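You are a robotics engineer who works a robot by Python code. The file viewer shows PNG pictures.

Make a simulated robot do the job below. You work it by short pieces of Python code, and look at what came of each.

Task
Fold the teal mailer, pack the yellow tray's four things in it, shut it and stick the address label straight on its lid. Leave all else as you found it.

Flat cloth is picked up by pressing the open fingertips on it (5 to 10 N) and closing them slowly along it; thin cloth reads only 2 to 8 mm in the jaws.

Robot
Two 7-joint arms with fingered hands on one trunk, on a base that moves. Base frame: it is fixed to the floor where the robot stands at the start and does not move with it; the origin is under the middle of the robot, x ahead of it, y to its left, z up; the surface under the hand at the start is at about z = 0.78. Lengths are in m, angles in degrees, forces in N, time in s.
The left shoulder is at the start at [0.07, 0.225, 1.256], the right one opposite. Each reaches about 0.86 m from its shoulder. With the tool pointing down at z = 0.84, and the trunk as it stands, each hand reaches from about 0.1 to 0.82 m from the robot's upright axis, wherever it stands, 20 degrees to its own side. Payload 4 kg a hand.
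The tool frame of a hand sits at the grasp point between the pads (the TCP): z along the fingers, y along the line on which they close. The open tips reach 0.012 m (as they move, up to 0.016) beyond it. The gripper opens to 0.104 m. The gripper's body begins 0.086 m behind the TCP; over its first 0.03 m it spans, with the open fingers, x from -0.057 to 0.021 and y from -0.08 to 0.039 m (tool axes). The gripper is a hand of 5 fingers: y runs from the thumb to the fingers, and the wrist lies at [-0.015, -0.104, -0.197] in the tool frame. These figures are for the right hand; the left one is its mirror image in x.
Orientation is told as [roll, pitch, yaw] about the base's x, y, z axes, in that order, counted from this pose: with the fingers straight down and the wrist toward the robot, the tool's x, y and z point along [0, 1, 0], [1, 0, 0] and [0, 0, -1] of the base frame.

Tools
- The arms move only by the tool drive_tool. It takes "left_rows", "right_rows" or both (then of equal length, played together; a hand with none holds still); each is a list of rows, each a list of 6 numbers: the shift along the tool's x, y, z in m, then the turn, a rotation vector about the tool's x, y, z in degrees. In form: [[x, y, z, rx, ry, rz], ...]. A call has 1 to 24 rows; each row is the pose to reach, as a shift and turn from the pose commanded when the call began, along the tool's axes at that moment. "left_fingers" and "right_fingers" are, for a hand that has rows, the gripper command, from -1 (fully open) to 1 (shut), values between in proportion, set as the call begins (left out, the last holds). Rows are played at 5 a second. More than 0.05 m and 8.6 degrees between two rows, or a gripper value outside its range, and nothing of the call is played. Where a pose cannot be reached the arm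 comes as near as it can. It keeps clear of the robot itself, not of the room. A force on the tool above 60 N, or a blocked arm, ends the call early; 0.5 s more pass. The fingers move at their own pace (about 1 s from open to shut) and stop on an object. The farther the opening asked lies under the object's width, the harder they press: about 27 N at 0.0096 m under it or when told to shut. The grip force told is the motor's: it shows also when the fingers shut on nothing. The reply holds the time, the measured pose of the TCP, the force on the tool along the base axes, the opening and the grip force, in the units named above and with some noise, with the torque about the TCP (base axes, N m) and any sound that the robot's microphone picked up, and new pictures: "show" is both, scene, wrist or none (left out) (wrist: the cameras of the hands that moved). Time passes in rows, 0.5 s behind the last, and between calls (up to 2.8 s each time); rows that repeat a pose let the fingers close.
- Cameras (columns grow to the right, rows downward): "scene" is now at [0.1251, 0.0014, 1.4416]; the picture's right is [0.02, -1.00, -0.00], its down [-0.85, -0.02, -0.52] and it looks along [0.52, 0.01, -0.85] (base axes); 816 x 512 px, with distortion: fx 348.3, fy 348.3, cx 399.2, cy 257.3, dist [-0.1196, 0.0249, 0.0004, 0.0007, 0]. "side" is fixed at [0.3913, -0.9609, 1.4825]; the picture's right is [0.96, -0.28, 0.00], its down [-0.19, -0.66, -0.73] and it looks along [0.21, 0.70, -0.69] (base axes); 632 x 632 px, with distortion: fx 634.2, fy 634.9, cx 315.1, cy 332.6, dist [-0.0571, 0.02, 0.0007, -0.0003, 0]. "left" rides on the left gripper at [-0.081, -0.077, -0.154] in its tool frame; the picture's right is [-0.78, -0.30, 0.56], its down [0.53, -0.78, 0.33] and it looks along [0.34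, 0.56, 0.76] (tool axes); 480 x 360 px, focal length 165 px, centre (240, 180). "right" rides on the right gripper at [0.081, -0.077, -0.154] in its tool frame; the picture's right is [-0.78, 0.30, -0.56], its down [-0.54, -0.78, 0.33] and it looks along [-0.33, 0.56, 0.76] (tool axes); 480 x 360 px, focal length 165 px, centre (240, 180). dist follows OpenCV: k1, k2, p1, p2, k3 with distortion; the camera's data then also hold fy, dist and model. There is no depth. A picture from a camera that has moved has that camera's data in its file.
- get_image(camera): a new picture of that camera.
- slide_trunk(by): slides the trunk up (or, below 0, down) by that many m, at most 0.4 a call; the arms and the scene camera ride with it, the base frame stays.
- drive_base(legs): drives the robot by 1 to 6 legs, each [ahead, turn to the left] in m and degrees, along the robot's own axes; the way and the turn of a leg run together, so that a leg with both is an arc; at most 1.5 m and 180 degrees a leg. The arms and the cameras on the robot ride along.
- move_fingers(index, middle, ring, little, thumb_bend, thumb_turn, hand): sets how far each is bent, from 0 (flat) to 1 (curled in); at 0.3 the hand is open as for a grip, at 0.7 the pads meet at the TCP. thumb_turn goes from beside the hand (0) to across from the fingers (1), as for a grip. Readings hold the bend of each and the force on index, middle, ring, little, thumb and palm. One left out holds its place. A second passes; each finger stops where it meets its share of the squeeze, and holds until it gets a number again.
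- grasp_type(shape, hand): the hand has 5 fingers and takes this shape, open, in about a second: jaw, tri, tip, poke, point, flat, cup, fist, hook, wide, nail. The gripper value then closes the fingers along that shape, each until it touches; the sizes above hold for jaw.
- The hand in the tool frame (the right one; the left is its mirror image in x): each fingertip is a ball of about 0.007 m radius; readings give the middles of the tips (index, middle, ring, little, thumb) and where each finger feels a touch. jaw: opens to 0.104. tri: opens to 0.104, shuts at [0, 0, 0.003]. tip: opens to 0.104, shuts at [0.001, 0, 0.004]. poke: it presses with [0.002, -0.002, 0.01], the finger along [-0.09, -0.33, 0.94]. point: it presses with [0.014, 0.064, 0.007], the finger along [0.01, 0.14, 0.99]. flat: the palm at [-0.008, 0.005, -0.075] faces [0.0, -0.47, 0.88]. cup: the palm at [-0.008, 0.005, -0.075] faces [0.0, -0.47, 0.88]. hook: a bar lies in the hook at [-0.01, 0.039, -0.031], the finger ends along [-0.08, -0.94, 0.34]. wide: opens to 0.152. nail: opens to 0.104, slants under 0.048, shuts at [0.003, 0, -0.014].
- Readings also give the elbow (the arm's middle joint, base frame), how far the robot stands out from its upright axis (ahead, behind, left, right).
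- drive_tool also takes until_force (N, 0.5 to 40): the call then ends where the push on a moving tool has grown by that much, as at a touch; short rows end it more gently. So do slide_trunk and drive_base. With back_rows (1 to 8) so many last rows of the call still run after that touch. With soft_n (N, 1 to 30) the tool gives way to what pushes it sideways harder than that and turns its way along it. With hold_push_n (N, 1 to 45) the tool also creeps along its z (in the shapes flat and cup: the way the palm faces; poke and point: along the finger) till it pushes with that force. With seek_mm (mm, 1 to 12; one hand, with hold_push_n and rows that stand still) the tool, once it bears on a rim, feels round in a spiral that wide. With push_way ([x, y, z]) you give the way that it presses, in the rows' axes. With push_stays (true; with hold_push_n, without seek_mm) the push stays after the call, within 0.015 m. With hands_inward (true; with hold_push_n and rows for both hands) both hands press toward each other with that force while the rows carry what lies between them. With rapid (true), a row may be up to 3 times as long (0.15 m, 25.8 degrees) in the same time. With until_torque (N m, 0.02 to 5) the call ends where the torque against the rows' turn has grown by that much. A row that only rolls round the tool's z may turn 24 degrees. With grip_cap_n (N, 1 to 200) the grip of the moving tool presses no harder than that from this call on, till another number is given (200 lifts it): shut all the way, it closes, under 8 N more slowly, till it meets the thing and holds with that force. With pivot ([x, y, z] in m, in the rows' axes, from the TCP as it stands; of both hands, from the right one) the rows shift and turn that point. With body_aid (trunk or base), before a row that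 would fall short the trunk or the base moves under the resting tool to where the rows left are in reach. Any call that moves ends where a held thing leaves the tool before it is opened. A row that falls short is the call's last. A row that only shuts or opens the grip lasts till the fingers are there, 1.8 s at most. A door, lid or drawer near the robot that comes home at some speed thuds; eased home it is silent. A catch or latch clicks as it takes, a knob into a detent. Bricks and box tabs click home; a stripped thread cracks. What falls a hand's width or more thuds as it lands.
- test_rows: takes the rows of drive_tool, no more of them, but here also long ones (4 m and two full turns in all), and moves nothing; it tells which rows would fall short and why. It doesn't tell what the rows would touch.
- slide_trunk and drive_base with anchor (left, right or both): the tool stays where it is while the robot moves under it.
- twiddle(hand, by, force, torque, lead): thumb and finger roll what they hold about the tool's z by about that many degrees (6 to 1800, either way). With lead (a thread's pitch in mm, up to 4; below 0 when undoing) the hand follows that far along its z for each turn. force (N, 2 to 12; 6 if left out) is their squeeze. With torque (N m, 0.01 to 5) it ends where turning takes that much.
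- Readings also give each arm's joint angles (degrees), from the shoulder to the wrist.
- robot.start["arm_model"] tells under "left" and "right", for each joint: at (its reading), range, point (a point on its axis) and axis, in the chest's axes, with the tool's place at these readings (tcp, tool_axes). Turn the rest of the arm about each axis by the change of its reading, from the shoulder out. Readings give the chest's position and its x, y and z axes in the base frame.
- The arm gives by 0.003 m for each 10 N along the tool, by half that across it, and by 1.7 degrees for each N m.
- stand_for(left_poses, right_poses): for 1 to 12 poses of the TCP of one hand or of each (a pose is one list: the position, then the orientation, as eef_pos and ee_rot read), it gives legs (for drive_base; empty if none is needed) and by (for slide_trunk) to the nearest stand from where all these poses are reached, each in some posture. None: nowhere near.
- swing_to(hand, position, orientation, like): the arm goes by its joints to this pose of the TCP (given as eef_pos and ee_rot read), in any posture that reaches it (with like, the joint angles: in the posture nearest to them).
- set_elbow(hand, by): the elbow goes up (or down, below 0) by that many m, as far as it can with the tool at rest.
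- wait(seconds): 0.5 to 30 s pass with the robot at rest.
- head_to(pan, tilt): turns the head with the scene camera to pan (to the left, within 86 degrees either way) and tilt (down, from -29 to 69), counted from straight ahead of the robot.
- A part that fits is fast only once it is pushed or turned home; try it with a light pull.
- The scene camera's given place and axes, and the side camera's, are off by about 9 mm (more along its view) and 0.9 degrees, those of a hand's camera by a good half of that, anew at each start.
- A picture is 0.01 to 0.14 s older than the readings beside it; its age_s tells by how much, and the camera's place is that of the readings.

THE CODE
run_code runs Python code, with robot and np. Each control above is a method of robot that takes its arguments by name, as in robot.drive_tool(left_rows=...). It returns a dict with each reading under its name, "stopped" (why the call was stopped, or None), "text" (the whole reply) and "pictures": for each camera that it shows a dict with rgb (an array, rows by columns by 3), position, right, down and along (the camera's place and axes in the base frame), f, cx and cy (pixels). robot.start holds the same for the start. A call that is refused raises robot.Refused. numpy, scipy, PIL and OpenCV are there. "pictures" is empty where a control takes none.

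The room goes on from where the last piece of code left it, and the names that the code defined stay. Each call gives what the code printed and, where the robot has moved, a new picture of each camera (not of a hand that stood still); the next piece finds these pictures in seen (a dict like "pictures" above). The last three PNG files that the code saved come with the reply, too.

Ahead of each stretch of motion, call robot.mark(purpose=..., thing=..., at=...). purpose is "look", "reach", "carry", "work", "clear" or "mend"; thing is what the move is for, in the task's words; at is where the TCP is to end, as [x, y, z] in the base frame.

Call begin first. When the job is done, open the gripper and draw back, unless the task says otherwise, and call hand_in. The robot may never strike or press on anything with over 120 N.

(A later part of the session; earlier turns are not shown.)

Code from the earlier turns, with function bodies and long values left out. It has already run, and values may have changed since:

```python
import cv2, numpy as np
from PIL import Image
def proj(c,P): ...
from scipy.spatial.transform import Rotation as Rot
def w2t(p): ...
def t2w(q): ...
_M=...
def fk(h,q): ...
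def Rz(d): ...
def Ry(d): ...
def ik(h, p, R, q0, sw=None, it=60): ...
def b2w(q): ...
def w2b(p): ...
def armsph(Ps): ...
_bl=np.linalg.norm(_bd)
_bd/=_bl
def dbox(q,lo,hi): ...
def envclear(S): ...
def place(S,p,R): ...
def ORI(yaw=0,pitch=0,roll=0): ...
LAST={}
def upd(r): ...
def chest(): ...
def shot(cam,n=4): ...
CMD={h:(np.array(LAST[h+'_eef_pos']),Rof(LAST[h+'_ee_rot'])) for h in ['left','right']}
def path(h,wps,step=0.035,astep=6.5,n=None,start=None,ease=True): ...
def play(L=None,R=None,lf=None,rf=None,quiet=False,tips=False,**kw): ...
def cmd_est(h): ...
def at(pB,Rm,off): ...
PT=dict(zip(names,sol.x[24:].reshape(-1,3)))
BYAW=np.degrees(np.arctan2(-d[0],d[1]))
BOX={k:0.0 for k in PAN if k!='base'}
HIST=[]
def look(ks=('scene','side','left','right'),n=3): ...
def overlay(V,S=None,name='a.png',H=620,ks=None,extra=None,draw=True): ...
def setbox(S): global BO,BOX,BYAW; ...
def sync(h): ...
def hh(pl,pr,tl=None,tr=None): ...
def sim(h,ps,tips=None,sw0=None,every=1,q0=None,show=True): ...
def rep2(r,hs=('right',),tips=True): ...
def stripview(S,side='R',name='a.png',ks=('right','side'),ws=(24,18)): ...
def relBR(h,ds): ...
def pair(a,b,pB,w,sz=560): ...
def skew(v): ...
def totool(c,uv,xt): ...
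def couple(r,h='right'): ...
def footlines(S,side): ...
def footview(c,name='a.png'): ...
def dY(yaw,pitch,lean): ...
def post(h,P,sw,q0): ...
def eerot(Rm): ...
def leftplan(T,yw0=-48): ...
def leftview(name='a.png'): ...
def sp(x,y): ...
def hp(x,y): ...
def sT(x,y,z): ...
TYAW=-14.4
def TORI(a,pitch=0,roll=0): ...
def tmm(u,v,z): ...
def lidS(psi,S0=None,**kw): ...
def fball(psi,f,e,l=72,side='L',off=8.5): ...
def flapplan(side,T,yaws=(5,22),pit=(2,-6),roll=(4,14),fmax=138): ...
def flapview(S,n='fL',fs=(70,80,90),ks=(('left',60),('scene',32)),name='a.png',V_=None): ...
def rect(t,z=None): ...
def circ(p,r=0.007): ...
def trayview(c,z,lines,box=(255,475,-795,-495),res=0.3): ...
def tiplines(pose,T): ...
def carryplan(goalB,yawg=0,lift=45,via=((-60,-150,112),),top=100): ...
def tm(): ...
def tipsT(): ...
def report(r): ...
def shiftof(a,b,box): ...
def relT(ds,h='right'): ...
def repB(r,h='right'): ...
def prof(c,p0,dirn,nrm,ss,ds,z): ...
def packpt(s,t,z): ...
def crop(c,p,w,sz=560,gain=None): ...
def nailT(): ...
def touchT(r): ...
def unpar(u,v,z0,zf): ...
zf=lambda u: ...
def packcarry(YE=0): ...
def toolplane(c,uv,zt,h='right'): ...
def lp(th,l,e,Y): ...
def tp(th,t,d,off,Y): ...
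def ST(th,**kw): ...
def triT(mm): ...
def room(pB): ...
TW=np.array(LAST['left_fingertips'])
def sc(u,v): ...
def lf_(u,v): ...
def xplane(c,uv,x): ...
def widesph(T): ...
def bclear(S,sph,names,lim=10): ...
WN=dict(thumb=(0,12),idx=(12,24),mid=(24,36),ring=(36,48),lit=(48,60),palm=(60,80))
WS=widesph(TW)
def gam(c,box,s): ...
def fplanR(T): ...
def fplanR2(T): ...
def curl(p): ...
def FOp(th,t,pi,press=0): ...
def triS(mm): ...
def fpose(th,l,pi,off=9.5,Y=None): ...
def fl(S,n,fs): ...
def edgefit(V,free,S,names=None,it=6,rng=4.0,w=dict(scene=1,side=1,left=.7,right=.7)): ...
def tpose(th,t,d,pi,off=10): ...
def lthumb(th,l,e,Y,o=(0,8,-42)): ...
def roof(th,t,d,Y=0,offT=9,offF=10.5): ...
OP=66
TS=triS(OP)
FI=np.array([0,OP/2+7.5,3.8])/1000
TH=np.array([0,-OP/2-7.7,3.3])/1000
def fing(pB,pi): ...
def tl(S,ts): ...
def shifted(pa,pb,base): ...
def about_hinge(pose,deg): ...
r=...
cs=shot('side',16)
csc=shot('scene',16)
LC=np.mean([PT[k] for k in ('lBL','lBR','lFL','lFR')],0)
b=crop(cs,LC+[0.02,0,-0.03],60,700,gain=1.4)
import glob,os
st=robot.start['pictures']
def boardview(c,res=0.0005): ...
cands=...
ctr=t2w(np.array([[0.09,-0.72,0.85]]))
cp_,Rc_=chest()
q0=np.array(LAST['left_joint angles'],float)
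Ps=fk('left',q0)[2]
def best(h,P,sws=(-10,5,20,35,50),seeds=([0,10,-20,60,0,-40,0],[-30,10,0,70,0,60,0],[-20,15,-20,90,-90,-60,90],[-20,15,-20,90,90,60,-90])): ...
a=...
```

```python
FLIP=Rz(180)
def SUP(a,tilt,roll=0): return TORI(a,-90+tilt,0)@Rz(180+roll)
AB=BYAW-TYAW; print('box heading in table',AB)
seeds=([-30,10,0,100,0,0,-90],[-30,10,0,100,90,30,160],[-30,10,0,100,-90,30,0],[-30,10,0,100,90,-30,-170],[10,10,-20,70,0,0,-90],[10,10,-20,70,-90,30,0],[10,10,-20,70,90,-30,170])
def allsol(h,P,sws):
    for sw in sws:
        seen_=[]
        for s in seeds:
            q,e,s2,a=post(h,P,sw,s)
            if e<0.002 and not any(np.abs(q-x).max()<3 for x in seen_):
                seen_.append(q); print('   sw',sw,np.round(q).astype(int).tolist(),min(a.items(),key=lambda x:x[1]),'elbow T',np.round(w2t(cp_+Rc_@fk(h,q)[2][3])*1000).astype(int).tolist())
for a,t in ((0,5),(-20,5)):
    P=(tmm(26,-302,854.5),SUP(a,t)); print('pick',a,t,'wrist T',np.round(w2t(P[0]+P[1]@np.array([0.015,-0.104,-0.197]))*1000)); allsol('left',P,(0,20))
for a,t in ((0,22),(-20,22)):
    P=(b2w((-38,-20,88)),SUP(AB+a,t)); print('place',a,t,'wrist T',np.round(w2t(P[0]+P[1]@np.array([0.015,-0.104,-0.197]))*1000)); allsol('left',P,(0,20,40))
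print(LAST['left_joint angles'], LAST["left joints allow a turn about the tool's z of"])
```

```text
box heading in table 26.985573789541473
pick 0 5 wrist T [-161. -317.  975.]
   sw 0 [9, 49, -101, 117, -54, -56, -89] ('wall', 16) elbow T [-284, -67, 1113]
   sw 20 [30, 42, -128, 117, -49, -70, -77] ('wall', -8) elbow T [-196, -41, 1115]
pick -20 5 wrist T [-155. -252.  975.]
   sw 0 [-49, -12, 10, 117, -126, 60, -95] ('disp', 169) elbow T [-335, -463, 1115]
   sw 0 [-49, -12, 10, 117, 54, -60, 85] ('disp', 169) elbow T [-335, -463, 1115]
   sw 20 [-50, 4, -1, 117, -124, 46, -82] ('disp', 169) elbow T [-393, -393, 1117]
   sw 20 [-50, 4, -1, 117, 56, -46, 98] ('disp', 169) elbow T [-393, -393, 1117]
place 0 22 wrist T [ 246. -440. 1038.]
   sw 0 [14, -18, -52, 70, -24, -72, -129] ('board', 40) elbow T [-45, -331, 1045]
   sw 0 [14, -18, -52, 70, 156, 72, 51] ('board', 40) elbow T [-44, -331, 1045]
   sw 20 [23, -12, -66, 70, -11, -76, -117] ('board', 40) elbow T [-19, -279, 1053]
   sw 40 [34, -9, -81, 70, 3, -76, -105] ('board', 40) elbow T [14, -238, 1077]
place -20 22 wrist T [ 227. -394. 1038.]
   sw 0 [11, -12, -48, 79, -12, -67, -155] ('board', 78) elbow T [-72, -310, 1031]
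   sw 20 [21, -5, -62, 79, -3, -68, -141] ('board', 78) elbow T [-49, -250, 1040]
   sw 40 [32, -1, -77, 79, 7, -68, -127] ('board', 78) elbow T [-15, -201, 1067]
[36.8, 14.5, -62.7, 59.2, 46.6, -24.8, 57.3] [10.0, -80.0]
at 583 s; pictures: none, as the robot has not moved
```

```python
rng_=np.random.default_rng(0); RG=_M['left']['rng']
def scan(h,P,n=260):
    out=[]
    for i in range(n):
        s=rng_.uniform(RG[:,0]*0.9,RG[:,1]*0.9); s[:4]=[rng_.uniform(-60,50),rng_.uniform(-20,60),rng_.uniform(-110,30),rng_.uniform(50,120)]
        q,e=ik(h,Rc_.T@(P[0]-cp_),Rc_.T@P[1],s,it=40)
        if e<0.001:
            W=fk(h,q)[2]@Rc_.T+cp_; a=min(envclear(armsph(W)).values())*1000; el=(W[3]-cp_)@Rc_
            mg=np.min(np.minimum(q-RG[:,0],RG[:,1]-q))
            if a>30 and el[1]>0.17 and mg>4: out.append((q,a,el,mg))
    return out
def show(sol,k=14):
    for br,f in (('q6<0',lambda q:q[5]<0),('q6>0',lambda q:q[5]>=0)):
        s=sorted([x for x in sol if f(x[0])],key=lambda x:x[0][2]); 
        for x in s[::max(1,len(s)//5)]: print('   ',br,np.round(x[0]).astype(int).tolist(),'clr %d'%x[1],'elbow C',np.round(x[2]*1000).astype(int).tolist())
for a in (0,-20,15):
    print('pick',a); show(scan('left',(tmm(26,-302,854.5),SUP(a,6)),150))
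for a in (0,-20):
    print('place',a); show(scan('left',(b2w((-38,-20,88)),SUP(AB+a,22)),150))
print(r['text'])
```

```text
pick 0
    q6<0 [0, 50, -91, 118, -52, -52, -95] clr 30 elbow C [71, 463, -229]
    q6<0 [-27, 44, -58, 118, -50, -36, -114] clr 105 elbow C [-33, 443, -226]
    q6<0 [-41, 34, -39, 118, -39, -24, -136] clr 175 elbow C [-103, 401, -220]
    q6<0 [-54, 10, -15, 118, 24, -19, 141] clr 175 elbow C [-184, 277, -205]
    q6<0 [-56, 1, -9, 118, 39, -24, 120] clr 175 elbow C [-194, 230, -200]
    q6>0 [-6, 49, -83, 118, 128, 48, 82] clr 44 elbow C [48, 463, -229]
    q6>0 [-25, 45, -60, 118, 130, 37, 68] clr 98 elbow C [-26, 446, -226]
    q6>0 [-36, 39, -46, 118, 135, 29, 56] clr 144 elbow C [-74, 422, -223]
    q6>0 [-44, 32, -35, 118, 146, 22, 37] clr 175 elbow C [-116, 389, -219]
    q6>0 [-56, 4, -10, 118, -144, 23, -55] clr 175 elbow C [-192, 242, -201]
    q6>0 [-57, -7, -4, 118, -134, 30, -74] clr 175 elbow C [-194, 186, -195]
pick -20
    q6<0 [-12, 56, -68, 118, -37, -22, -124] clr 31 elbow C [34, 487, -199]
    q6<0 [-20, 53, -59, 118, -28, -20, -136] clr 51 elbow C [8, 480, -202]
    q6<0 [-27, 50, -49, 118, -14, -17, -155] clr 78 elbow C [-22, 468, -205]
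    q6<0 [-44, 33, -23, 118, 38, -23, 138] clr 170 elbow C [-113, 396, -216]
    q6<0 [-48, 22, -14, 118, 48, -31, 119] clr 170 elbow C [-145, 346, -220]
    q6>0 [-12, 56, -68, 118, 143, 22, 56] clr 31 elbow C [34, 487, -199]
    q6>0 [-21, 53, -57, 118, 154, 19, 41] clr 56 elbow C [3, 478, -202]
    q6>0 [-41, 38, -29, 118, -152, 19, -28] clr 156 elbow C [-91, 420, -213]
    q6>0 [-48, 21, -13, 118, -131, 32, -62] clr 170 elbow C [-147, 341, -221]
    q6>0 [-49, 15, -9, 118, -128, 37, -69] clr 170 elbow C [-159, 310, -223]
    q6>0 [-50, 2, 0, 118, -127, 48, -82] clr 170 elbow C [-172, 236, -226]
pick 15
    q6<0 [12, 40, -108, 116, -49, -76, -81] clr 38 elbow C [119, 423, -260]
    q6<0 [-12, 41, -80, 116, -55, -61, -94] clr 87 elbow C [21, 428, -256]
    q6<0 [-23, 39, -66, 116, -57, -53, -101] clr 125 elbow C [-30, 417, -250]
    q6<0 [-42, 28, -43, 116, -57, -36, -116] clr 166 elbow C [-117, 366, -233]
    q6<0 [-47, 21, -35, 116, -54, -29, -125] clr 166 elbow C [-148, 334, -224]
    q6<0 [-59, -5, -13, 116, 9, -13, 150] clr 166 elbow C [-201, 191, -186]
    q6>0 [15, 39, -112, 116, 132, 78, 100] clr 34 elbow C [131, 419, -260]
    q6>0 [-15, 41, -77, 116, 125, 59, 84] clr 96 elbow C [9, 426, -255]
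    q6>0 [-29, 36, -59, 116, 122, 48, 76] clr 147 elbow C [-54, 407, -247]
    q6>0 [-36, 32, -50, 116, 122, 42, 70] clr 166 elbow C [-89, 388, -240]
    q6>0 [-47, 22, -36, 116, 125, 30, 56] clr 166 elbow C [-144, 338, -225]
    q6>0 [-54, 10, -24, 116, 139, 19, 32] clr 166 elbow C [-183, 275, -208]
place 0
place -20
    q6<0 [65, -6, -120, 79, 32, -56, -89] clr 78 elbow C [362, 173, -146]
    q6<0 [47, 0, -96, 79, 18, -64, -111] clr 78 elbow C [309, 205, -227]
    q6<0 [39, 0, -86, 79, 12, -67, -120] clr 78 elbow C [278, 206, -256]
    q6<0 [31, -1, -76, 79, 6, -68, -129] clr 78 elbow C [245, 199, -279]
    q6<0 [26, -3, -69, 79, 2, -68, -135] clr 78 elbow C [221, 191, -292]
    q6<0 [23, -4, -65, 79, -1, -68, -139] clr 78 elbow C [204, 183, -299]
    q6>0 [61, -4, -114, 79, -151, 58, 85] clr 78 elbow C [352, 185, -167]
    q6>0 [58, -3, -111, 79, -153, 60, 82] clr 78 elbow C [346, 191, -179]
    q6>0 [57, -2, -109, 79, -154, 60, 81] clr 78 elbow C [343, 192, -183]
    q6>0 [56, -2, -108, 79, -155, 61, 80] clr 78 elbow C [340, 195, -189]
    q6>0 [56, -2, -107, 79, -155, 61, 79] clr 78 elbow C [338, 196, -191]
    q6>0 [51, -1, -101, 79, -159, 63, 73] clr 78 elbow C [322, 202, -212]
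time: 582.6
left_eef_pos: [0.757, -0.0398, 0.8248]
left_ee_rot: [-42.0, 9.0, 22.6]
left_contact_force: [-0.8, 1.1, -0.4]
left_moment: [0.01, -0.04, -0.04]
left_grip_width: 0.1518
left_finger_force: 0.1
left_shape: wide
left_bend: [0.14, 0.16, 0.13, 0.0, 0.0, 1.0]
left_finger forces: [0.0, 0.1, 0.0, 0.0, 0.7, 0.0]
left_fingertips: [[-0.006, 0.0824, -0.0133], [0.0104, 0.0831, -0.0128], [0.0272, 0.0846, -0.0173], [0.0462, 0.0772, -0.038], [0.0052, -0.0797, -0.0132]]
left_touch: [-, -, -, -, [-0.0008, -0.0812, -0.0079]]
left_joint angles: [36.8, 14.5, -62.7, 59.2, 46.6, -24.8, 57.3]
left_elbow: [0.3518, 0.1526, 1.086]
right_eef_pos: [0.6977, -0.1662, 0.8773]
right_ee_rot: [-0.1, 2.8, 22.9]
right_contact_force: [-0.1, -0.4, -0.4]
right_moment: [-0.02, 0.0, -0.01]
right_grip_width: 0.0672
right_finger_force: 0.0
right_shape: tri
right_bend: [0.44, 0.44, 0.95, 0.96, 0.44, 1.0]
right_finger forces: [0.0, 0.1, 0.1, 0.0, 0.1, 0.0]
right_fingertips: [[0.0076, 0.0411, 0.0043], [-0.0087, 0.0398, 0.0038], [-0.0251, -0.0077, -0.0567], [-0.0356, -0.0084, -0.062], [0.0002, -0.0404, 0.0025]]
right_joint angles: [43.1, 37.6, -79.0, 102.8, 17.3, -66.1, 71.2]
right_elbow: [0.5656, -0.5142, 1.1451]
right joints allow a turn about the tool's z of: [120.0, -50.0]
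trunk travel left (down, up): [-0.837, 0.103]
robot x, y, heading: [0.1902, -0.2123, 19.2]
stands out: [0.689, 0.27, 0.371, 0.481]
chest position: [0.1894, -0.2114, 1.3424]
chest axes: [[0.945, 0.3272, -0.0002], [-0.3272, 0.945, 0.0002], [0.0002, -0.0002, 1.0]]
head pan, tilt: [1.1, 58.6]
stopped in row 5 (right hand): the held thing left the tool; the commanded pose is now the measured one
at 583 s; pictures: none, as the robot has not moved
```

```python
sync('right'); sync('left')
def fing2(pB,pi,yaw=0): return at(pB,ORI(yaw,pi,0),FI)
R1=[fing2((2,8,97),5,9),fing2((-20,6,103),8,7),fing2((-37,4,105),11,6)]
R2=[fing2((-38.5,4,z),12,6) for z in (96,87,79,73,67)]
pl,Rl=CMD['left']
L1=[(pl+Rz(BYAW)@np.array(d)/1000,Rl) for d in ((-2,8,8),(-10,16,26),(-24,20,46))]
o=sim('right',R1+R2,triT(OP),every=3); o=sim('left',L1,TW)
print([hh(a,b,TW,triT(OP))[0] for a,b in zip(L1,R1)],[bclear(BOX,place(WS,*p),WN,10) for p in L1])
robot.mark(purpose='work',thing='teal mailer: lid shut',at=list(map(float,R2[-2][0])))
r=play(L=L1,R=R1,quiet=True); print(r['stopped'])
if not r['stopped']:
    r=play(R=R2,until_force=11,quiet=True); repB(r,'right')
V=look(n=6)
S=edgefit(V,['x','y','yaw'],ST(-1,tuck=90,fL=88)); print('theta',180-S['B']-S['lid'])
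overlay(V,S)
```

```text
0 [-38.   2. 104.] e0.000 q [43, 38, -79, 105, 20, -69, 71] sw72 arm ('board', 76) hand ('board', 106)
   3 [-77.  -0. 108.] e0.000 q [43, 39, -78, 109, 26, -76, 73] sw70 arm ('board', 71) hand ('board', 100)
   6 [-77.  -0.  85.] e0.000 q [41, 38, -79, 106, 24, -73, 74] sw70 arm ('board', 59) hand ('board', 92)
   7 [-77.  -0.  79.] e0.000 q [41, 37, -79, 105, 23, -72, 74] sw70 arm ('board', 57) hand ('board', 90)
   0 [ 57. 121.  53.] e0.000 q [37, 16, -62, 62, 47, -26, 57] sw54 arm ('wall', 56) hand ('wall', 85)
   1 [ 49. 129.  71.] e0.000 q [36, 19, -61, 68, 44, -29, 61] sw54 arm ('wall', 45) hand ('wall', 82)
   2 [ 35. 133.  91.] e0.000 q [34, 23, -59, 76, 40, -33, 65] sw54 arm ('wall', 36) hand ('wall', 84)
[93, 99, 97] [{'thumb': (9.2, 'oL', 11)}, {}, {}]
None
t 585.8 stop None  [] 
  TCP B [-78.1   2.7  81.6] ypr [ 6.3 11.   0.4] F [-0.5 -0.4  8.7] w 0.0659 grip 0.1 ff [7.4, 1.2, 0.0, 0.1, 0.0, 0.0] sw 70 ('board', 55) 
  tips B [[-41.5, 15.8, 70.3], [-39.8, -2.2, 70.2], [-119.0, -1.9, 86.8]] 
  touch [[9.3, 42.0, 12.1], [-13.5, 39.1, 11.9], None, None, None]
fit {'x': 723.4, 'y': -160.5, 'yaw': 12.7} sd [0.3 0.3 0.2] rms 0.042
theta -1
at 586 s; pictures: scene, right, left, side, a.png
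```

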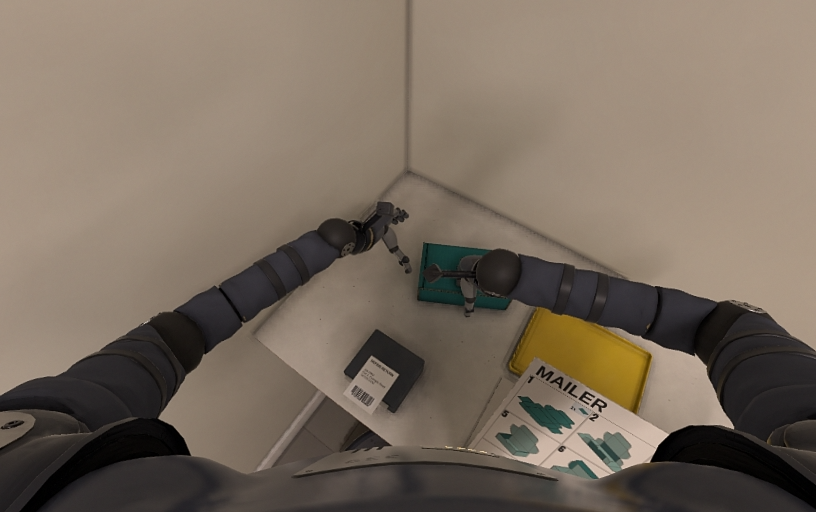

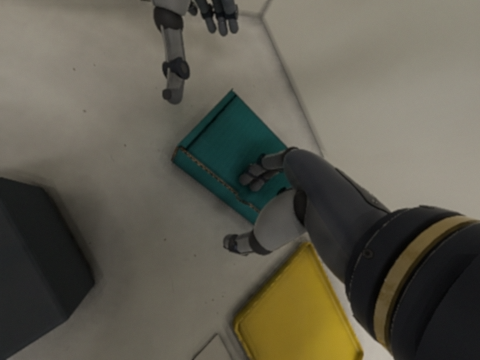

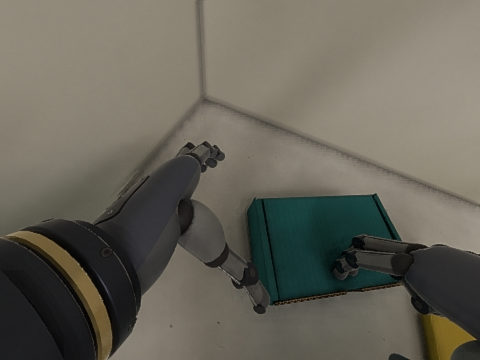

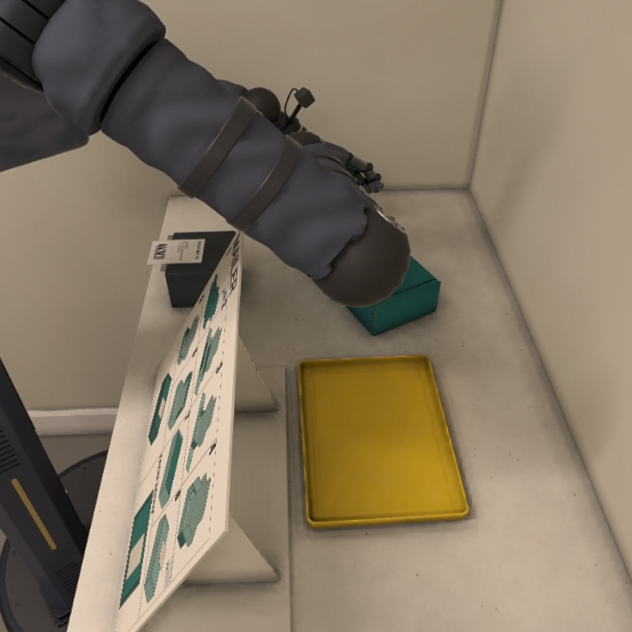

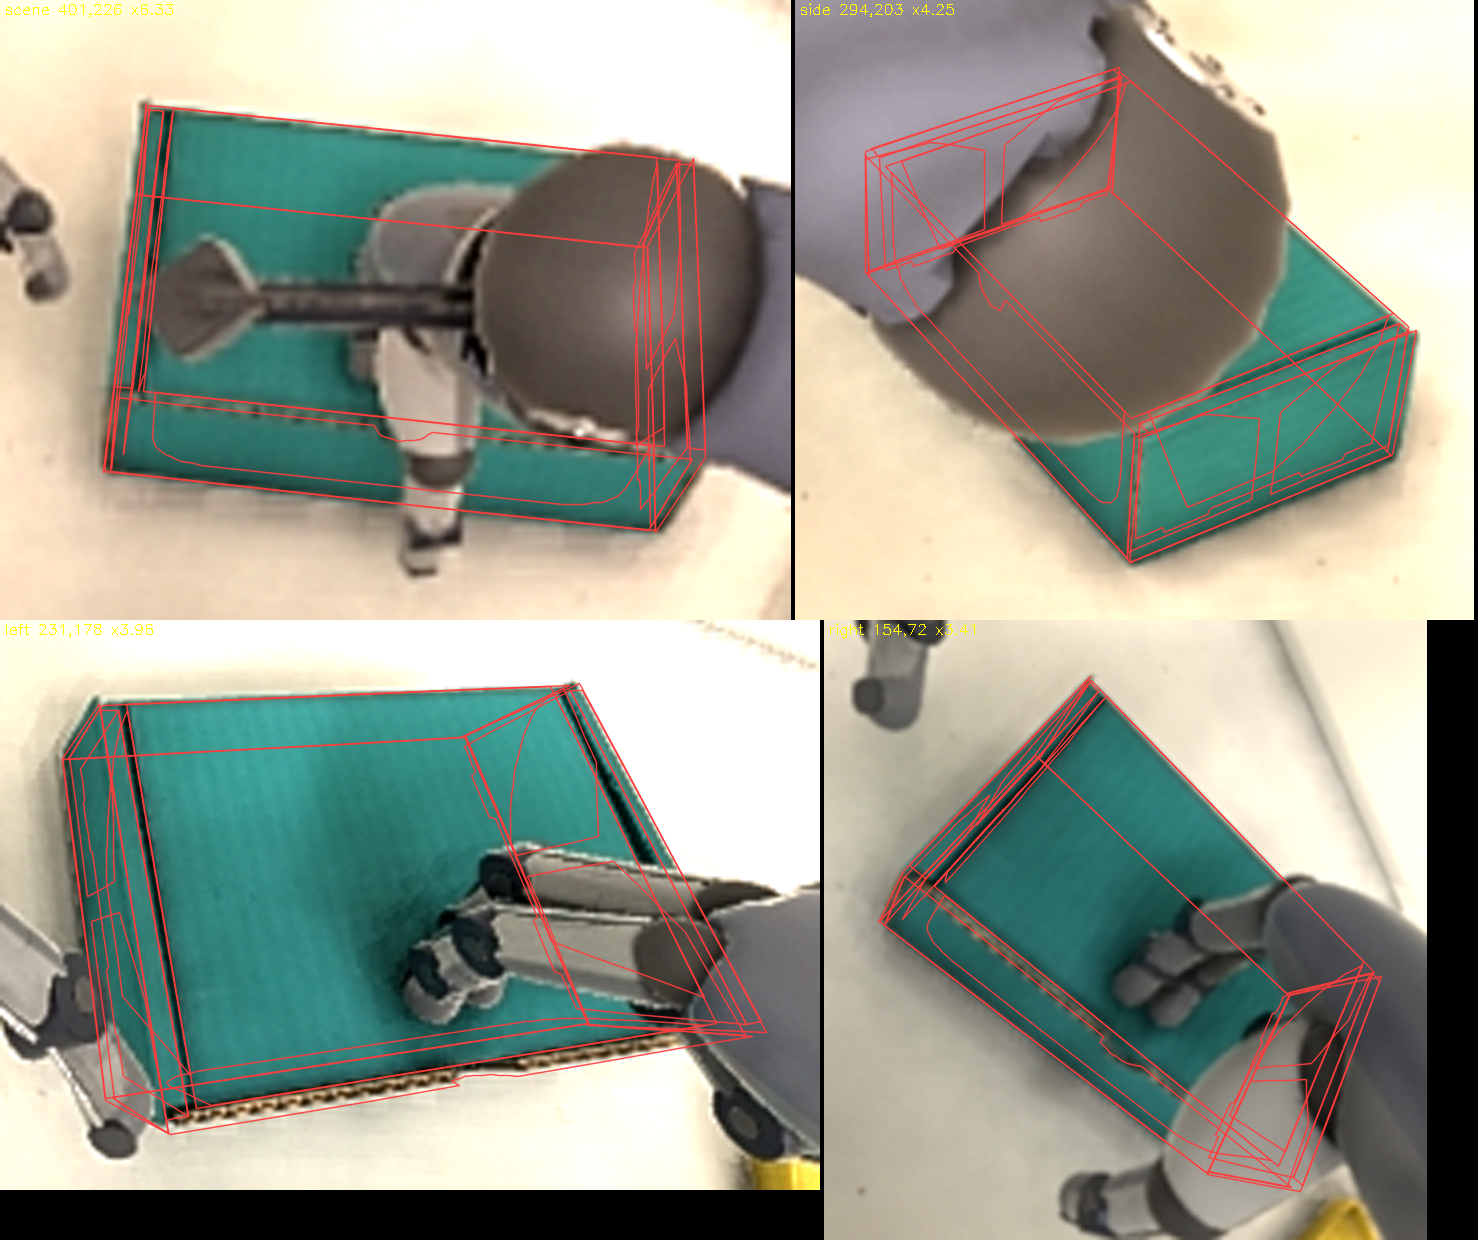

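```python
setbox(ST(-1,tuck=90,fL=88,x=723.5,y=-161.5,yaw=12.65)); AB=BYAW-TYAW
cp_,Rc_=chest(); A_=-8
def triL(mm): T=triT(mm); T[:,0]*=-1; return T
def sphL(mm): S_=triS(mm).copy(); S_[:,0]*=-1; return S_
def env2(sph):
    e={k:int(v*1000) for k,v in envclear(sph).items()}; q=w2t(sph[:,:3])
    e['bench']=int((dbox(q,[0,-1.3,0.74],[0.635,0,0.78])-sph[:,3]).min()*1000)
    e['box']=int((dbox(w2b(sph[:,:3])/1000,[-.064,-.104,0],[.064,.104,.067])-sph[:,3]).min()*1000)
    return e
PICK=(tmm(24,-302.5,854.5),SUP(A_,4)); PREP=(tmm(-22,-297,860),SUP(A_,6))
qg,e=ik('left',Rc_.T@(PREP[0]-cp_),Rc_.T@PREP[1],np.array([-35,40,-50,122,-42,-26,-130.])); print(np.round(qg),e)
qa=np.array(LAST['left_joint angles'])
for f in np.linspace(0,1,11):
    q=qa+(qg-qa)*f; t,T,Ps,_=fk('left',q); P=(Rc_@t+cp_,Rc_@T); W=Ps@Rc_.T+cp_
    print('%.1f'%f,'TCP T',np.round(w2t(P[0])*1000).astype(int),'wrist',np.round(w2t(W[5])*1000).astype(int),'z',np.round(Rz(-TYAW)@P[1][:,2],2),'hand',sorted(env2(place(sphL(104),*P)).items(),key=lambda x:x[1])[:2],'arm',sorted(env2(armsph(W)).items(),key=lambda x:x[1])[:1])
```

```text
[ -44.   47.  -40.  119.  -49.  -19. -123.] 4.095014021908303e-06
0.0 TCP T [ 362 -192  871] wrist [ 210 -128 1022] z [ 0.31 -0.6  -0.74] hand [('box', 26), ('bench', 66)] arm [('wall', 38)]
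0.1 TCP T [ 309 -194  825] wrist [ 167 -142  991] z [ 0.21 -0.41 -0.89] hand [('box', 30), ('bench', 32)] arm [('wall', 48)]
0.2 TCP T [ 256 -192  789] wrist [ 122 -158  966] z [ 0.15 -0.16 -0.98] hand [('bench', -9), ('box', 40)] arm [('wall', 59)]
0.3 TCP T [ 206 -189  765] wrist [  76 -174  947] z [ 0.15  0.1  -0.98] hand [('bench', -25), ('disp', 25)] arm [('wall', 70)]
0.4 TCP T [ 160 -186  753] wrist [  30 -191  935] z [ 0.23  0.35 -0.91] hand [('bench', -27), ('disp', -11)] arm [('disp', 53)]
0.5 TCP T [ 120 -186  752] wrist [ -15 -208  929] z [ 0.36  0.52 -0.77] hand [('bench', -27), ('disp', -22)] arm [('disp', 46)]
0.6 TCP T [  85 -193  762] wrist [ -59 -225  930] z [ 0.54  0.6  -0.6 ] hand [('disp', -33), ('bench', -28)] arm [('disp', 67)]
0.7 TCP T [  56 -207  780] wrist [-101 -242  936] z [ 0.72  0.55 -0.42] hand [('disp', -37), ('bench', -27)] arm [('disp', 102)]
0.8 TCP T [  29 -230  804] wrist [-140 -258  948] z [ 0.88  0.4  -0.26] hand [('disp', -26), ('bench', -26)] arm [('wall', 115)]
0.9 TCP T [   4 -260  831] wrist [-175 -273  964] z [ 0.98  0.15 -0.15] hand [('bench', -10), ('disp', 8)] arm [('wall', 119)]
1.0 TCP T [ -22 -297  860] wrist [-208 -286  984] z [ 0.98 -0.14 -0.1 ] hand [('bench', 23), ('disp', 35)] arm [('wall', 121)]
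at 586 s; pictures: none, as the robot has not moved
```

```python
sync('left'); p0,Ra=CMD['left']
rv=Rot.from_matrix(PREP[1]@Ra.T).as_rotvec(); ang=np.degrees(np.linalg.norm(rv)); ax=rv/np.linalg.norm(rv); print('short',ang,np.round(Rz(-TYAW)@ax,2))
WRo=np.array([0.015,-0.104,-0.197])
def flippath(n,sign,lift=0.06,side=0.0):
    t=np.arange(1,n+1)/n; t=t-0.25*np.sin(2*np.pi*t)/(2*np.pi); A=ang if sign>0 else ang-360
    w0=p0+Ra@WRo; w1=PREP[0]+PREP[1]@WRo; out=[]
    for f in t:
        Rm=Rot.from_rotvec(np.radians(A*f)*ax).as_matrix()@Ra
        w=w0+(w1-w0)*f+np.array([0,0,lift])*np.sin(np.pi*f)+Rz(TYAW)@np.array([0,side,0])*np.sin(np.pi*f)
        out.append((w-Rm@WRo,Rm))
    return out
def chk(ps,sph,q0=None,every=2):
    o=sim('left',ps,triL(60),q0=q0,show=False)
    for i,(p,x) in enumerate(zip(ps,o)):
        if i%every==0 or i==len(ps)-1:
            W=fk('left',x[1])[2]@Rc_.T+cp_
            print(i,'T',np.round(w2t(p[0])*1000).astype(int),'e%.3f'%x[0],np.round(x[1]).astype(int).tolist(),'hand',sorted(env2(place(sph,*p)).items(),key=lambda x:x[1])[:2],'arm',sorted(env2(armsph(W)).items(),key=lambda x:x[1])[:1])
    return o
for sg in (1,-1):
    print('sign',sg); chk(flippath(26,sg,0.09),sphL(60),every=3)
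```

```text
short 116.81939705893231 [-0.72  0.11  0.68]
sign 1
0 T [ 351 -199  879] e0.000 [31, 24, -56, 81, 37, -36, 70] hand [('box', 32), ('bench', 76)] arm [('wall', 39)]
3 T [ 318 -213  907] e0.000 [23, 27, -50, 94, 32, -42, 82] hand [('box', 51), ('bench', 99)] arm [('wall', 45)]
6 T [ 278 -228  935] e0.000 [14, 29, -44, 107, 28, -48, 95] hand [('box', 73), ('disp', 104)] arm [('wall', 58)]
9 T [ 232 -243  958] e0.000 [2, 31, -37, 119, 24, -52, 109] hand [('disp', 81), ('box', 94)] arm [('wall', 82)]
12 T [ 179 -257  967] e0.000 [-12, 31, -30, 128, 20, -53, 122] hand [('disp', 73), ('box', 128)] arm [('wall', 119)]
15 T [ 125 -269  956] e0.000 [-29, 30, -24, 133, 17, -47, 131] hand [('disp', 53), ('bench', 128)] arm [('wall', 167)]
18 T [  74 -279  931] e0.000 [-43, 28, -19, 132, 18, -36, 137] hand [('disp', 25), ('bench', 100)] arm [('disp', 194)]
21 T [  29 -288  900] e0.000 [-52, 27, -17, 127, 22, -26, 141] hand [('disp', -4), ('bench', 68)] arm [('disp', 200)]
24 T [ -10 -295  870] e0.000 [-56, 27, -17, 121, 27, -16, 144] hand [('disp', 19), ('bench', 44)] arm [('wall', 210)]
25 T [ -22 -297  860] e0.000 [-57, 27, -18, 119, 29, -13, 145] hand [('disp', 32), ('bench', 40)] arm [('wall', 210)]
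sign -1
0 T [ 346 -198  874] e0.000 [33, 25, -60, 81, 37, -34, 63] hand [('box', 29), ('bench', 75)] arm [('wall', 30)]
3 T [ 298 -205  885] e0.000 [34, 33, -66, 94, 30, -36, 54] hand [('box', 43), ('bench', 91)] arm [('wall', 2)]
6 T [ 246 -209  897] e0.000 [36, 40, -74, 107, 22, -39, 41] hand [('box', 59), ('disp', 61)] arm [('wall', -24)]
9 T [ 191 -208  909] e0.000 [39, 48, -83, 119, 12, -42, 25] hand [('disp', 63), ('box', 87)] arm [('wall', -45)]
12 T [ 140 -208  917] e0.000 [41, 54, -95, 128, -2, -45, 3] hand [('disp', 43), ('bench', 117)] arm [('wall', -58)]
15 T [  95 -216  917] e0.000 [41, 57, -107, 133, -19, -49, -19] hand [('disp', 29), ('bench', 104)] arm [('wall', -59)]
18 T [  57 -236  906] e0.000 [38, 57, -118, 132, -35, -52, -40] hand [('disp', 7), ('bench', 82)] arm [('wall', -55)]
21 T [  22 -261  888] e0.000 [35, 55, -126, 127, -48, -57, -57] hand [('disp', -8), ('bench', 57)] arm [('wall', -46)]
24 T [ -11 -288  867] e0.000 [32, 51, -132, 121, -56, -61, -72] hand [('disp', 22), ('bench', 42)] arm [('wall', -34)]
25 T [ -22 -297  860] e0.000 [31, 50, -134, 119, -58, -63, -77] hand [('disp', 32), ('bench', 40)] arm [('wall', -29)]
at 586 s; pictures: none, as the robot has not moved
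```

```python
def swingchk(qa,qg,sph,n=15,show=False):
    worst=(999,); zs=[]; L=0; pp=None
    for f in np.linspace(0,1,n):
        q=qa+(qg-qa)*f; t,T,Ps,_=fk('left',q); P=(Rc_@t+cp_,Rc_@T); W=Ps@Rc_.T+cp_
        e=env2(place(sph,*P)); a=env2(armsph(W)); m=min([(v,'h'+k,round(f,2)) for k,v in e.items()]+[(v,'a'+k,round(f,2)) for k,v in a.items()])
        if f>0.05: worst=min(worst,m)
        zs.append(P[0][2]); L+=0 if pp is None else np.linalg.norm(P[0]-pp); pp=P[0]
        if show: print('%.2f'%f,np.round(w2t(P[0])*1000).astype(int),m)
    return worst,int(min(zs)*1000),int(L*1000)
res=[]
for u in (-20,30,80,130):
  for z in (960,1010,1060):
    for tl_ in (0,12):
      P=(tmm(u,-290,z),SUP(A_,tl_))
      for seed in ([-25,45,-60,125,-40,-35,-115],[0,35,-75,115,-30,-55,-105]):
        q,e=ik('left',Rc_.T@(P[0]-cp_),Rc_.T@P[1],np.array(seed,float))
        if e<0.001: res.append((u,z,tl_,np.round(q).astype(int).tolist(),swingchk(qa,q,sphL(104))))
for x in sorted(res,key=lambda x:-x[4][0][0])[:16]: print(x)
```

```text
(130, 1010, 0, [-2, 49, -64, 141, -15, -51, -137], ((6, 'hbox', np.float64(0.29)), 837, 356))
(130, 1010, 0, [12, 52, -79, 141, -20, -54, -125], ((-3, 'awall', np.float64(1.0)), 841, 350))
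(130, 960, 12, [16, 47, -79, 136, -6, -62, -131], ((-9, 'hdisp', np.float64(0.71)), 838, 318))
(130, 960, 12, [3, 45, -66, 136, -4, -61, -142], ((-12, 'hdisp', np.float64(0.71)), 833, 325))
(80, 1010, 0, [4, 59, -80, 144, -32, -51, -120], ((-17, 'hdisp', np.float64(0.64)), 827, 411))
(130, 960, 0, [10, 50, -80, 131, -26, -47, -120], ((-19, 'hdisp', np.float64(0.71)), 825, 339))
(80, 1010, 0, [-13, 56, -62, 144, -26, -46, -131], ((-20, 'hdisp', np.float64(0.64)), 822, 419))
(130, 960, 0, [-4, 47, -64, 131, -21, -43, -133], ((-20, 'hdisp', np.float64(0.71)), 821, 344))
(-20, 960, 0, [-41, 63, -51, 135, -64, -32, -103], ((-25, 'hbench', np.float64(0.43)), 769, 553))
(-20, 960, 0, [-15, 68, -80, 135, -67, -43, -95], ((-26, 'hbench', np.float64(0.43)), 775, 540))
(80, 960, 12, [9, 54, -81, 140, -15, -59, -128], ((-30, 'hdisp', np.float64(0.71)), 825, 375))
(80, 960, 0, [2, 57, -80, 134, -38, -45, -114], ((-32, 'hdisp', np.float64(0.71)), 811, 400))
(80, 960, 12, [-5, 52, -66, 140, -12, -56, -139], ((-32, 'hdisp', np.float64(0.71)), 819, 382))
(30, 960, 0, [-6, 63, -80, 136, -51, -43, -106], ((-33, 'hdisp', np.float64(0.71)), 794, 467))
(-20, 960, 12, [-28, 66, -63, 143, -37, -46, -123], ((-35, 'hdisp', np.float64(0.64)), 782, 524))
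(30, 960, 0, [-27, 59, -57, 136, -45, -35, -117], ((-35, 'hdisp', np.float64(0.71)), 789, 474))
at 586 s; pictures: none, as the robot has not moved
```

```python
res=[]
for u in (160,210,260):
  for v in (-290,-240):
    for z in (980,1030,1080):
      P=(tmm(u,v,z),SUP(A_,4))
      for seed in ([0,35,-60,125,-10,-55,-140],[20,30,-80,115,-10,-60,-120]):
        q,e=ik('left',Rc_.T@(P[0]-cp_),Rc_.T@P[1],np.array(seed,float))
        if e<0.001 and q[3]<140: res.append((u,v,z,np.round(q).astype(int).tolist(),swingchk(qa,q,sphL(104))))
for x in sorted(res,key=lambda x:-x[4][0][0])[:8]: print(x)
print('--- option S: carry on the q6>0 branch')
for A in (0,8):
    PK=(tmm(24,-302.5,854.5),SUP(A,4)); RPL=Rz(BYAW)@Ry(22)@Rz(-TYAW)@SUP(A,0)
    for seed in ([-36,39,-46,118,135,29,56],):
        qk,e=ik('left',Rc_.T@(PK[0]-cp_),Rc_.T@PK[1],np.array(seed,float))
        C=path('left',[(tmm(20,-302,900),SUP(A,4)),(tmm(180,-330,930),SUP(A+14,12)),(b2w((-40,-20,120)),RPL),(b2w((-38,-20,88)),RPL)],start=PK,step=0.04)
        print(A,np.round(qk)); chk(C,sphL(3),q0=qk,every=3)
```

```text
(260, -290, 1080, [22, 26, -57, 134, 12, -76, -150], ((20, 'hbox', np.float64(0.14)), 871, 277))
(260, -240, 1030, [21, 36, -57, 127, 16, -60, -151], ((19, 'awall', np.float64(1.0)), 869, 235))
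(260, -290, 1030, [18, 28, -59, 128, 8, -66, -150], ((15, 'hbox', np.float64(0.14)), 865, 249))
(160, -240, 980, [4, 50, -58, 133, 1, -47, -144], ((14, 'awall', np.float64(1.0)), 844, 300))
(260, -240, 1080, [25, 35, -54, 133, 21, -69, -151], ((13, 'awall', np.float64(1.0)), 871, 263))
(210, -240, 980, [11, 43, -59, 127, 7, -50, -147], ((12, 'hbox', np.float64(0.29)), 852, 252))
(210, -290, 1030, [11, 35, -60, 136, 4, -65, -148], ((11, 'hbox', np.float64(0.21)), 861, 282))
(210, -240, 1030, [14, 43, -56, 135, 12, -58, -148], ((11, 'awall', np.float64(1.0)), 866, 270))
--- option S: carry on the q6>0 branch
0 [-38.  38. -44. 116. 130.  25.  58.]
0 T [  20 -302  886] e0.000 [-39, 41, -45, 123, 132, 30, 56] hand [('disp', 7), ('bench', 69)] arm [('wall', 141)]
3 T [  71 -311  921] e0.000 [-31, 34, -51, 130, 145, 49, 44] hand [('disp', 30), ('bench', 105)] arm [('wall', 162)]
6 T [ 208 -335  929] e0.000 [-13, 5, -53, 117, 151, 71, 34] hand [('disp', 43), ('board', 96)] arm [('board', 144)]
9 T [ 337 -358  915] e0.000 [3, -17, -48, 88, 151, 75, 38] hand [('board', 45), ('box', 45)] arm [('board', 46)]
12 T [ 367 -360  868] e0.000 [9, -22, -44, 70, 150, 69, 45] hand [('box', -3), ('board', 41)] arm [('board', 40)]
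8 [-42.  31. -41. 115. 124.  28.  62.]
0 T [  20 -302  886] e0.000 [-44, 34, -42, 122, 127, 32, 59] hand [('disp', 6), ('bench', 69)] arm [('wall', 186)]
3 T [  71 -311  921] e0.000 [-36, 25, -48, 128, 138, 50, 45] hand [('disp', 30), ('bench', 105)] arm [('disp', 187)]
6 T [ 208 -335  929] e0.000 [-19, -3, -49, 114, 141, 70, 35] hand [('disp', 43), ('board', 84)] arm [('board', 124)]
9 T [ 337 -358  915] e0.000 [1, -23, -45, 83, 140, 76, 43] hand [('board', 27), ('box', 45)] arm [('board', 27)]
12 T [ 367 -360  868] e0.000 [15, -23, -51, 63, 150, 75, 58] hand [('box', -3), ('board', 32)] arm [('board', 24)]
at 586 s; pictures: none, as the robot has not moved
```

```python
res=[]
for du,dv,dz,rl in ((-30,-50,120,0),(-30,-50,170,0),(-60,-60,150,0),(-30,-70,150,25),(-60,-70,180,25),(-20,-60,150,-20)):
    Rs=Rot.from_rotvec(np.radians(rl)*Ra[:,2]).as_matrix()@Ra
    Ps_=(p0+Rz(TYAW)@np.array([du,dv,dz])/1000,Rs)
    o=sim('left',path('left',[Ps_]),triL(104),show=False); qs=o[-1][1]; wl=min(x[3]['wall'] for x in o)
    for u,z in ((-20,900),(0,940),(40,950),(80,960),(120,970),(160,990)):
        P=(tmm(u,-290,z),SUP(A_,4))
        for seed in ([-25,45,-55,128,-35,-35,-125],[-5,45,-68,128,-25,-45,-125]):
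            q,e=ik('left',Rc_.T@(P[0]-cp_),Rc_.T@P[1],np.array(seed,float))
            if e<0.001 and q[3]<140:
                w=swingchk(qs,q,sphL(104)); res.append(((du,dv,dz,rl),wl,np.round(qs).astype(int).tolist(),(u,z),np.round(q).astype(int).tolist(),w))
for x in sorted(res,key=lambda x:-min(x[5][0][0],x[1]))[:14]: print(x)
```

```text
((-20, -60, 150, -20), 40, [36, 18, -51, 105, 29, -78, 96], (160, 990), [1, 42, -61, 136, -6, -55, -144], ((45, 'awall', np.float64(0.14)), 939, 268))
((-30, -50, 120, 0), 25, [32, 26, -54, 104, 30, -56, 80], (160, 990), [1, 42, -61, 136, -6, -55, -144], ((26, 'awall', np.float64(0.07)), 927, 247))
((-20, -60, 150, -20), 40, [36, 18, -51, 105, 29, -78, 96], (120, 970), [-6, 47, -61, 136, -14, -49, -140], ((24, 'hdisp', np.float64(0.79)), 918, 316))
((-20, -60, 150, -20), 40, [36, 18, -51, 105, 29, -78, 96], (120, 970), [1, 50, -70, 136, -17, -50, -133], ((24, 'awall', np.float64(1.0)), 922, 314))
((-30, -50, 120, 0), 25, [32, 26, -54, 104, 30, -56, 80], (120, 970), [-6, 47, -61, 136, -14, -49, -140], ((23, 'hdisp', np.float64(0.71)), 909, 291))
((-30, -50, 120, 0), 25, [32, 26, -54, 104, 30, -56, 80], (120, 970), [1, 50, -70, 136, -17, -50, -133], ((23, 'hdisp', np.float64(0.79)), 911, 290))
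((-30, -50, 120, 0), 25, [32, 26, -54, 104, 30, -56, 80], (160, 990), [9, 45, -69, 136, -8, -56, -137], ((23, 'awall', np.float64(0.29)), 929, 246))
((-20, -60, 150, -20), 40, [36, 18, -51, 105, 29, -78, 96], (160, 990), [9, 45, -69, 136, -8, -56, -137], ((23, 'awall', np.float64(1.0)), 942, 266))
((-60, -60, 150, 0), 16, [31, 29, -52, 114, 30, -62, 83], (80, 960), [-15, 52, -59, 137, -22, -43, -136], ((19, 'awall', np.float64(0.07)), 916, 311))
((-60, -60, 150, 0), 16, [31, 29, -52, 114, 30, -62, 83], (80, 960), [-7, 55, -69, 137, -26, -46, -128], ((17, 'awall', np.float64(0.07)), 917, 311))
((-60, -60, 150, 0), 16, [31, 29, -52, 114, 30, -62, 83], (120, 970), [-6, 47, -61, 136, -14, -49, -140], ((18, 'awall', np.float64(0.07)), 930, 263))
((-60, -60, 150, 0), 16, [31, 29, -52, 114, 30, -62, 83], (120, 970), [1, 50, -70, 136, -17, -50, -133], ((16, 'awall', np.float64(0.07)), 931, 263))
((-60, -60, 150, 0), 16, [31, 29, -52, 114, 30, -62, 83], (160, 990), [1, 42, -61, 136, -6, -55, -144], ((18, 'awall', np.float64(0.07)), 948, 220))
((-60, -60, 150, 0), 16, [31, 29, -52, 114, 30, -62, 83], (160, 990), [9, 45, -69, 136, -8, -56, -137], ((16, 'awall', np.float64(0.07)), 949, 219))
at 586 s; pictures: none, as the robot has not moved
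```

```python
from scipy.optimize import minimize
S30=sphL(30)[::2]; S30=np.vstack([S30,sphL(30)[19:23]])
def build(x):
    Rs=Rot.from_rotvec(np.radians(Rz(TYAW)@x[3:6])).as_matrix()@Ra; Ps_=(p0+Rz(TYAW)@x[:3]/1000,Rs)
    q=qa.copy(); wl=1e9
    for p in path('left',[Ps_],n=4,ease=False):
        q,e=ik('left',Rc_.T@(p[0]-cp_),Rc_.T@p[1],q,it=15); W=fk('left',q)[2]@Rc_.T+cp_; wl=min(wl,envclear(armsph(W))['wall']*1000)
    P=(tmm(x[6],-292,x[7]),SUP(A_,x[8]))
    qe,e=ik('left',Rc_.T@(P[0]-cp_),Rc_.T@P[1],np.array([x[9],46,-80-x[9]*0.9+-0,128,-35,-35,-125.]),it=30)
    return Ps_,q,wl,P,qe,e
def cost(x):
    Ps_,q,wl,P,qe,e=build(x); w,zmin,L=swingchk(q,qe,S30,n=11)
    sink=min(Ps_[0][2],P[0][2])*1000-zmin
    return 3*max(0,42-w[0])+3*max(0,37-wl)+3*max(0,sink-40)+0.05*(L+np.linalg.norm(x[:3])+np.linalg.norm(P[0]-PREP[0])*1000)+0.08*np.linalg.norm(x[3:6])+3*max(0,qe[3]-138)+e*1e4
x0=np.array([-20,-70,150,-6,12,15,60,960,4,-20.])
sol=minimize(cost,x0,method='Nelder-Mead',options=dict(maxfev=500,initial_simplex=np.vstack([x0,x0+np.diag([30,-25,30,12,12,12,-50,-25,-8,-10])])))
Ps_,qs,wl,VIA,qv,e=build(sol.x); print(np.round(sol.x),sol.fun,wl,np.round(qs),np.round(qv),e)
print(swingchk(qs,qv,sphL(30),show=True))
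```

```text
[-130.  -54.  101.    8.  -10.    5.   97.  958.    7.  -71.] 27.481715176091985 37.687365806761946 [  7.  35. -48. 123.   1. -48.  86.] [ -24.   42.  -45.  137.   -8.  -47. -157.] 1.733108804592711e-07
0.00 [ 231 -248  971] (56, 'awall', np.float64(0.0))
0.07 [ 213 -251  956] (60, 'awall', np.float64(0.07))
0.14 [ 195 -250  943] (64, 'awall', np.float64(0.14))
0.21 [ 179 -247  932] (59, 'hdisp', np.float64(0.21))
0.29 [ 164 -243  925] (53, 'hdisp', np.float64(0.29))
0.36 [ 152 -238  920] (52, 'hdisp', np.float64(0.36))
0.43 [ 142 -234  919] (49, 'hdisp', np.float64(0.43))
0.50 [ 134 -231  920] (47, 'hdisp', np.float64(0.5))
0.57 [ 128 -231  924] (46, 'hdisp', np.float64(0.57))
0.64 [ 123 -233  930] (48, 'hdisp', np.float64(0.64))
0.71 [ 119 -239  936] (49, 'hdisp', np.float64(0.71))
0.79 [ 115 -248  943] (49, 'hdisp', np.float64(0.79))
0.86 [ 111 -260  949] (51, 'hdisp', np.float64(0.86))
0.93 [ 105 -275  954] (54, 'hdisp', np.float64(0.93))
1.00 [  97 -292  958] (59, 'hdisp', np.float64(1.0))
((46, 'hdisp', np.float64(0.57)), 918, 202)
at 586 s; pictures: none, as the robot has not moved
```

```python
RPL=Rz(BYAW)@Ry(24)@Rz(-TYAW)@SUP(A_,0); PLACE=(b2w((-39,-20,90)),RPL)
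def gap(a,b):
    D=np.linalg.norm(a[:,None,:3]-b[None,:,:3],axis=2)-a[:,None,3]-b[None,:,3]; return int(D.min()*1000)
qk,e=ik('left',Rc_.T@(PICK[0]-cp_),Rc_.T@PICK[1],np.array([-35,45,-50,118,-45,-25,-120.]))
C=path('left',[(tmm(15,-302,905),SUP(A_,4)),(tmm(180,-325,945),SUP(A_+14,12)),(b2w((-45,-20,130)),RPL),PLACE],start=PICK,step=0.04)
print(np.round(qk)); o=chk(C,sphL(3),q0=qk,every=3)
LS=np.vstack([place(sphL(3),*PLACE),armsph(fk('left',o[-1][1])[2]@Rc_.T+cp_)])
sync('right')
for yaw in (6,30,55):
  for pit,roll in ((15,0),(25,0),(20,20)):
    Pp=at((30,-20,76),ORI(yaw,pit,roll),FI); Pw=(Pp[0]+[0,0,0.06],Pp[1])
    oo=sim('right',path('right',[Pw,Pp]),triT(OP),show=False)
    RS=np.vstack([place(TS,*Pp),armsph(fk('right',oo[-1][1])[2]@Rc_.T+cp_)])
    print(yaw,pit,roll,'gap',gap(LS,RS),'arm',min(min(x[3].values()) for x in oo),'hand',min(min(x[4].values()) for x in oo),np.round(oo[-1][1]).astype(int).tolist(),'thumb',np.round(w2b(Pp[0]+Pp[1]@TH)))
```

```text
[ -31.   45.  -50.  117.  -46.  -23. -122.]
0 T [  17 -302  885] e0.000 [-33, 49, -50, 123, -44, -27, -123] hand [('disp', 7), ('bench', 68)] arm [('wall', 92)]
3 T [  52 -307  928] e0.000 [-26, 46, -56, 133, -31, -44, -134] hand [('disp', 37), ('bench', 112)] arm [('wall', 94)]
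6 T [ 183 -326  945] e0.000 [-8, 19, -58, 125, -19, -71, -146] hand [('disp', 57), ('board', 121)] arm [('wall', 171)]
9 T [ 310 -355  932] e0.000 [6, -5, -54, 101, -15, -79, -145] hand [('box', 69), ('board', 81)] arm [('board', 86)]
12 T [ 364 -363  900] e0.000 [13, -15, -50, 81, -15, -76, -141] hand [('box', 28), ('board', 65)] arm [('board', 65)]
13 T [ 366 -361  870] e0.000 [13, -14, -50, 76, -15, -70, -139] hand [('box', -1), ('board', 63)] arm [('board', 63)]
6 15 0 gap -8 arm 90 hand 118 [47, 36, -76, 93, 36, -68, 61] thumb [-48. -28.  97.]
6 25 0 gap -7 arm 98 hand 128 [51, 33, -75, 85, 48, -72, 53] thumb [-43. -28. 111.]
6 20 20 gap -6 arm 89 hand 114 [43, 42, -69, 89, 54, -53, 56] thumb [-46. -28. 104.]
30 15 0 gap 19 arm 89 hand 113 [51, 40, -80, 91, 47, -56, 33] thumb [-38. -59.  97.]
30 25 0 gap 22 arm 89 hand 116 [54, 35, -79, 83, 56, -66, 27] thumb [-34. -57. 111.]
30 20 20 gap 22 arm 89 hand 112 [49, 41, -73, 79, 75, -53, 18] thumb [-36. -58. 104.]
55 15 0 gap 29 arm 74 hand 100 [55, 41, -83, 84, 66, -50, -3] thumb [-15. -84.  97.]
55 25 0 gap 44 arm 77 hand 104 [57, 34, -82, 78, 66, -62, -3] thumb [-12. -80. 111.]
55 20 20 gap 44 arm 81 hand 93 [54, 34, -75, 65, 89, -62, -18] thumb [-14. -82. 104.]
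at 586 s; pictures: none, as the robot has not moved
```

```python
robot.mark(purpose='reach',thing='address label',at=list(map(float,PICK[0])))
print(env2(place(sphL(104),*CMD['left'])))
r=robot.grasp_type(shape='tri',hand='left'); upd(r); print(r['stopped'],np.round(np.array(LAST['left_fingertips'])*1000,1).tolist())
CMD['right']=cmd_est('right'); sync('left')
OP=24; TS=triS(OP); FI=np.array([0,OP/2+7.5,3.8])/1000; TH=np.array([0,-OP/2-7.7,3.3])/1000
WAITR=at((38,-40,140),ORI(40,22,0),FI)
pr,Rr=CMD['right']
RP=path('right',[(pr+[0,0,0.03],Rr),WAITR],n=8)
LP=path('left',[Ps_],n=8)
o=sim('right',RP,triT(OP),every=3); o=chk(LP,sphL(60),every=2)
print([hh(a,b,triL(60),triT(50))[0] for a,b in zip(LP,RP)],[np.round(w2b(p[0]+p[1]@FI)).astype(int).tolist() for p in RP])
```

```text
{'wall': 87, 'back': 213, 'board': 311, 'disp': 149, 'bench': 65, 'box': 25}
None [[-7.6, 58.9, 2.5], [8.4, 59.8, 2.6], [26.4, -7.1, -50.2], [37.1, -8.6, -55.9], [-0.8, -59.5, 1.8]]
   0 [-78.   2. 104.] e0.000 q [42, 38, -78, 109, 24, -75, 74] sw70 arm ('board', 65) hand ('board', 94)
   3 [-58.  -8. 136.] e0.000 q [50, 41, -78, 107, 39, -72, 55] sw75 arm ('board', 118) hand ('board', 141)
   6 [  4. -40. 150.] e0.000 q [58, 40, -78, 92, 59, -67, 24] sw79 arm ('board', 158) hand ('back', 144)
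   7 [ 25. -51. 151.] e0.000 q [60, 38, -78, 85, 64, -66, 14] sw79 arm ('back', 150) hand ('back', 121)
0 T [ 348 -199  881] e0.000 [30, 24, -57, 83, 34, -35, 69] hand [('box', 32), ('bench', 79)] arm [('wall', 38)]
2 T [ 315 -213  906] e0.000 [23, 28, -53, 96, 23, -39, 76] hand [('box', 54), ('bench', 107)] arm [('wall', 41)]
4 T [ 277 -229  936] e0.000 [16, 31, -50, 109, 13, -44, 81] hand [('box', 84), ('disp', 111)] arm [('wall', 47)]
6 T [ 244 -243  961] e0.000 [9, 34, -47, 119, 5, -47, 84] hand [('disp', 109), ('box', 110)] arm [('wall', 55)]
7 T [ 231 -248  971] e0.000 [6, 34, -47, 123, 2, -49, 85] hand [('disp', 111), ('box', 121)] arm [('wall', 59)]
[80, 69, 61, 64, 85, 118, 153, 168] [[-60, 4, 97], [-59, 4, 109], [-53, 2, 119], [-42, -2, 128], [-24, -10, 134], [-4, -20, 138], [17, -30, 140], [38, -40, 140]]
at 587 s; pictures: scene, left, side
```

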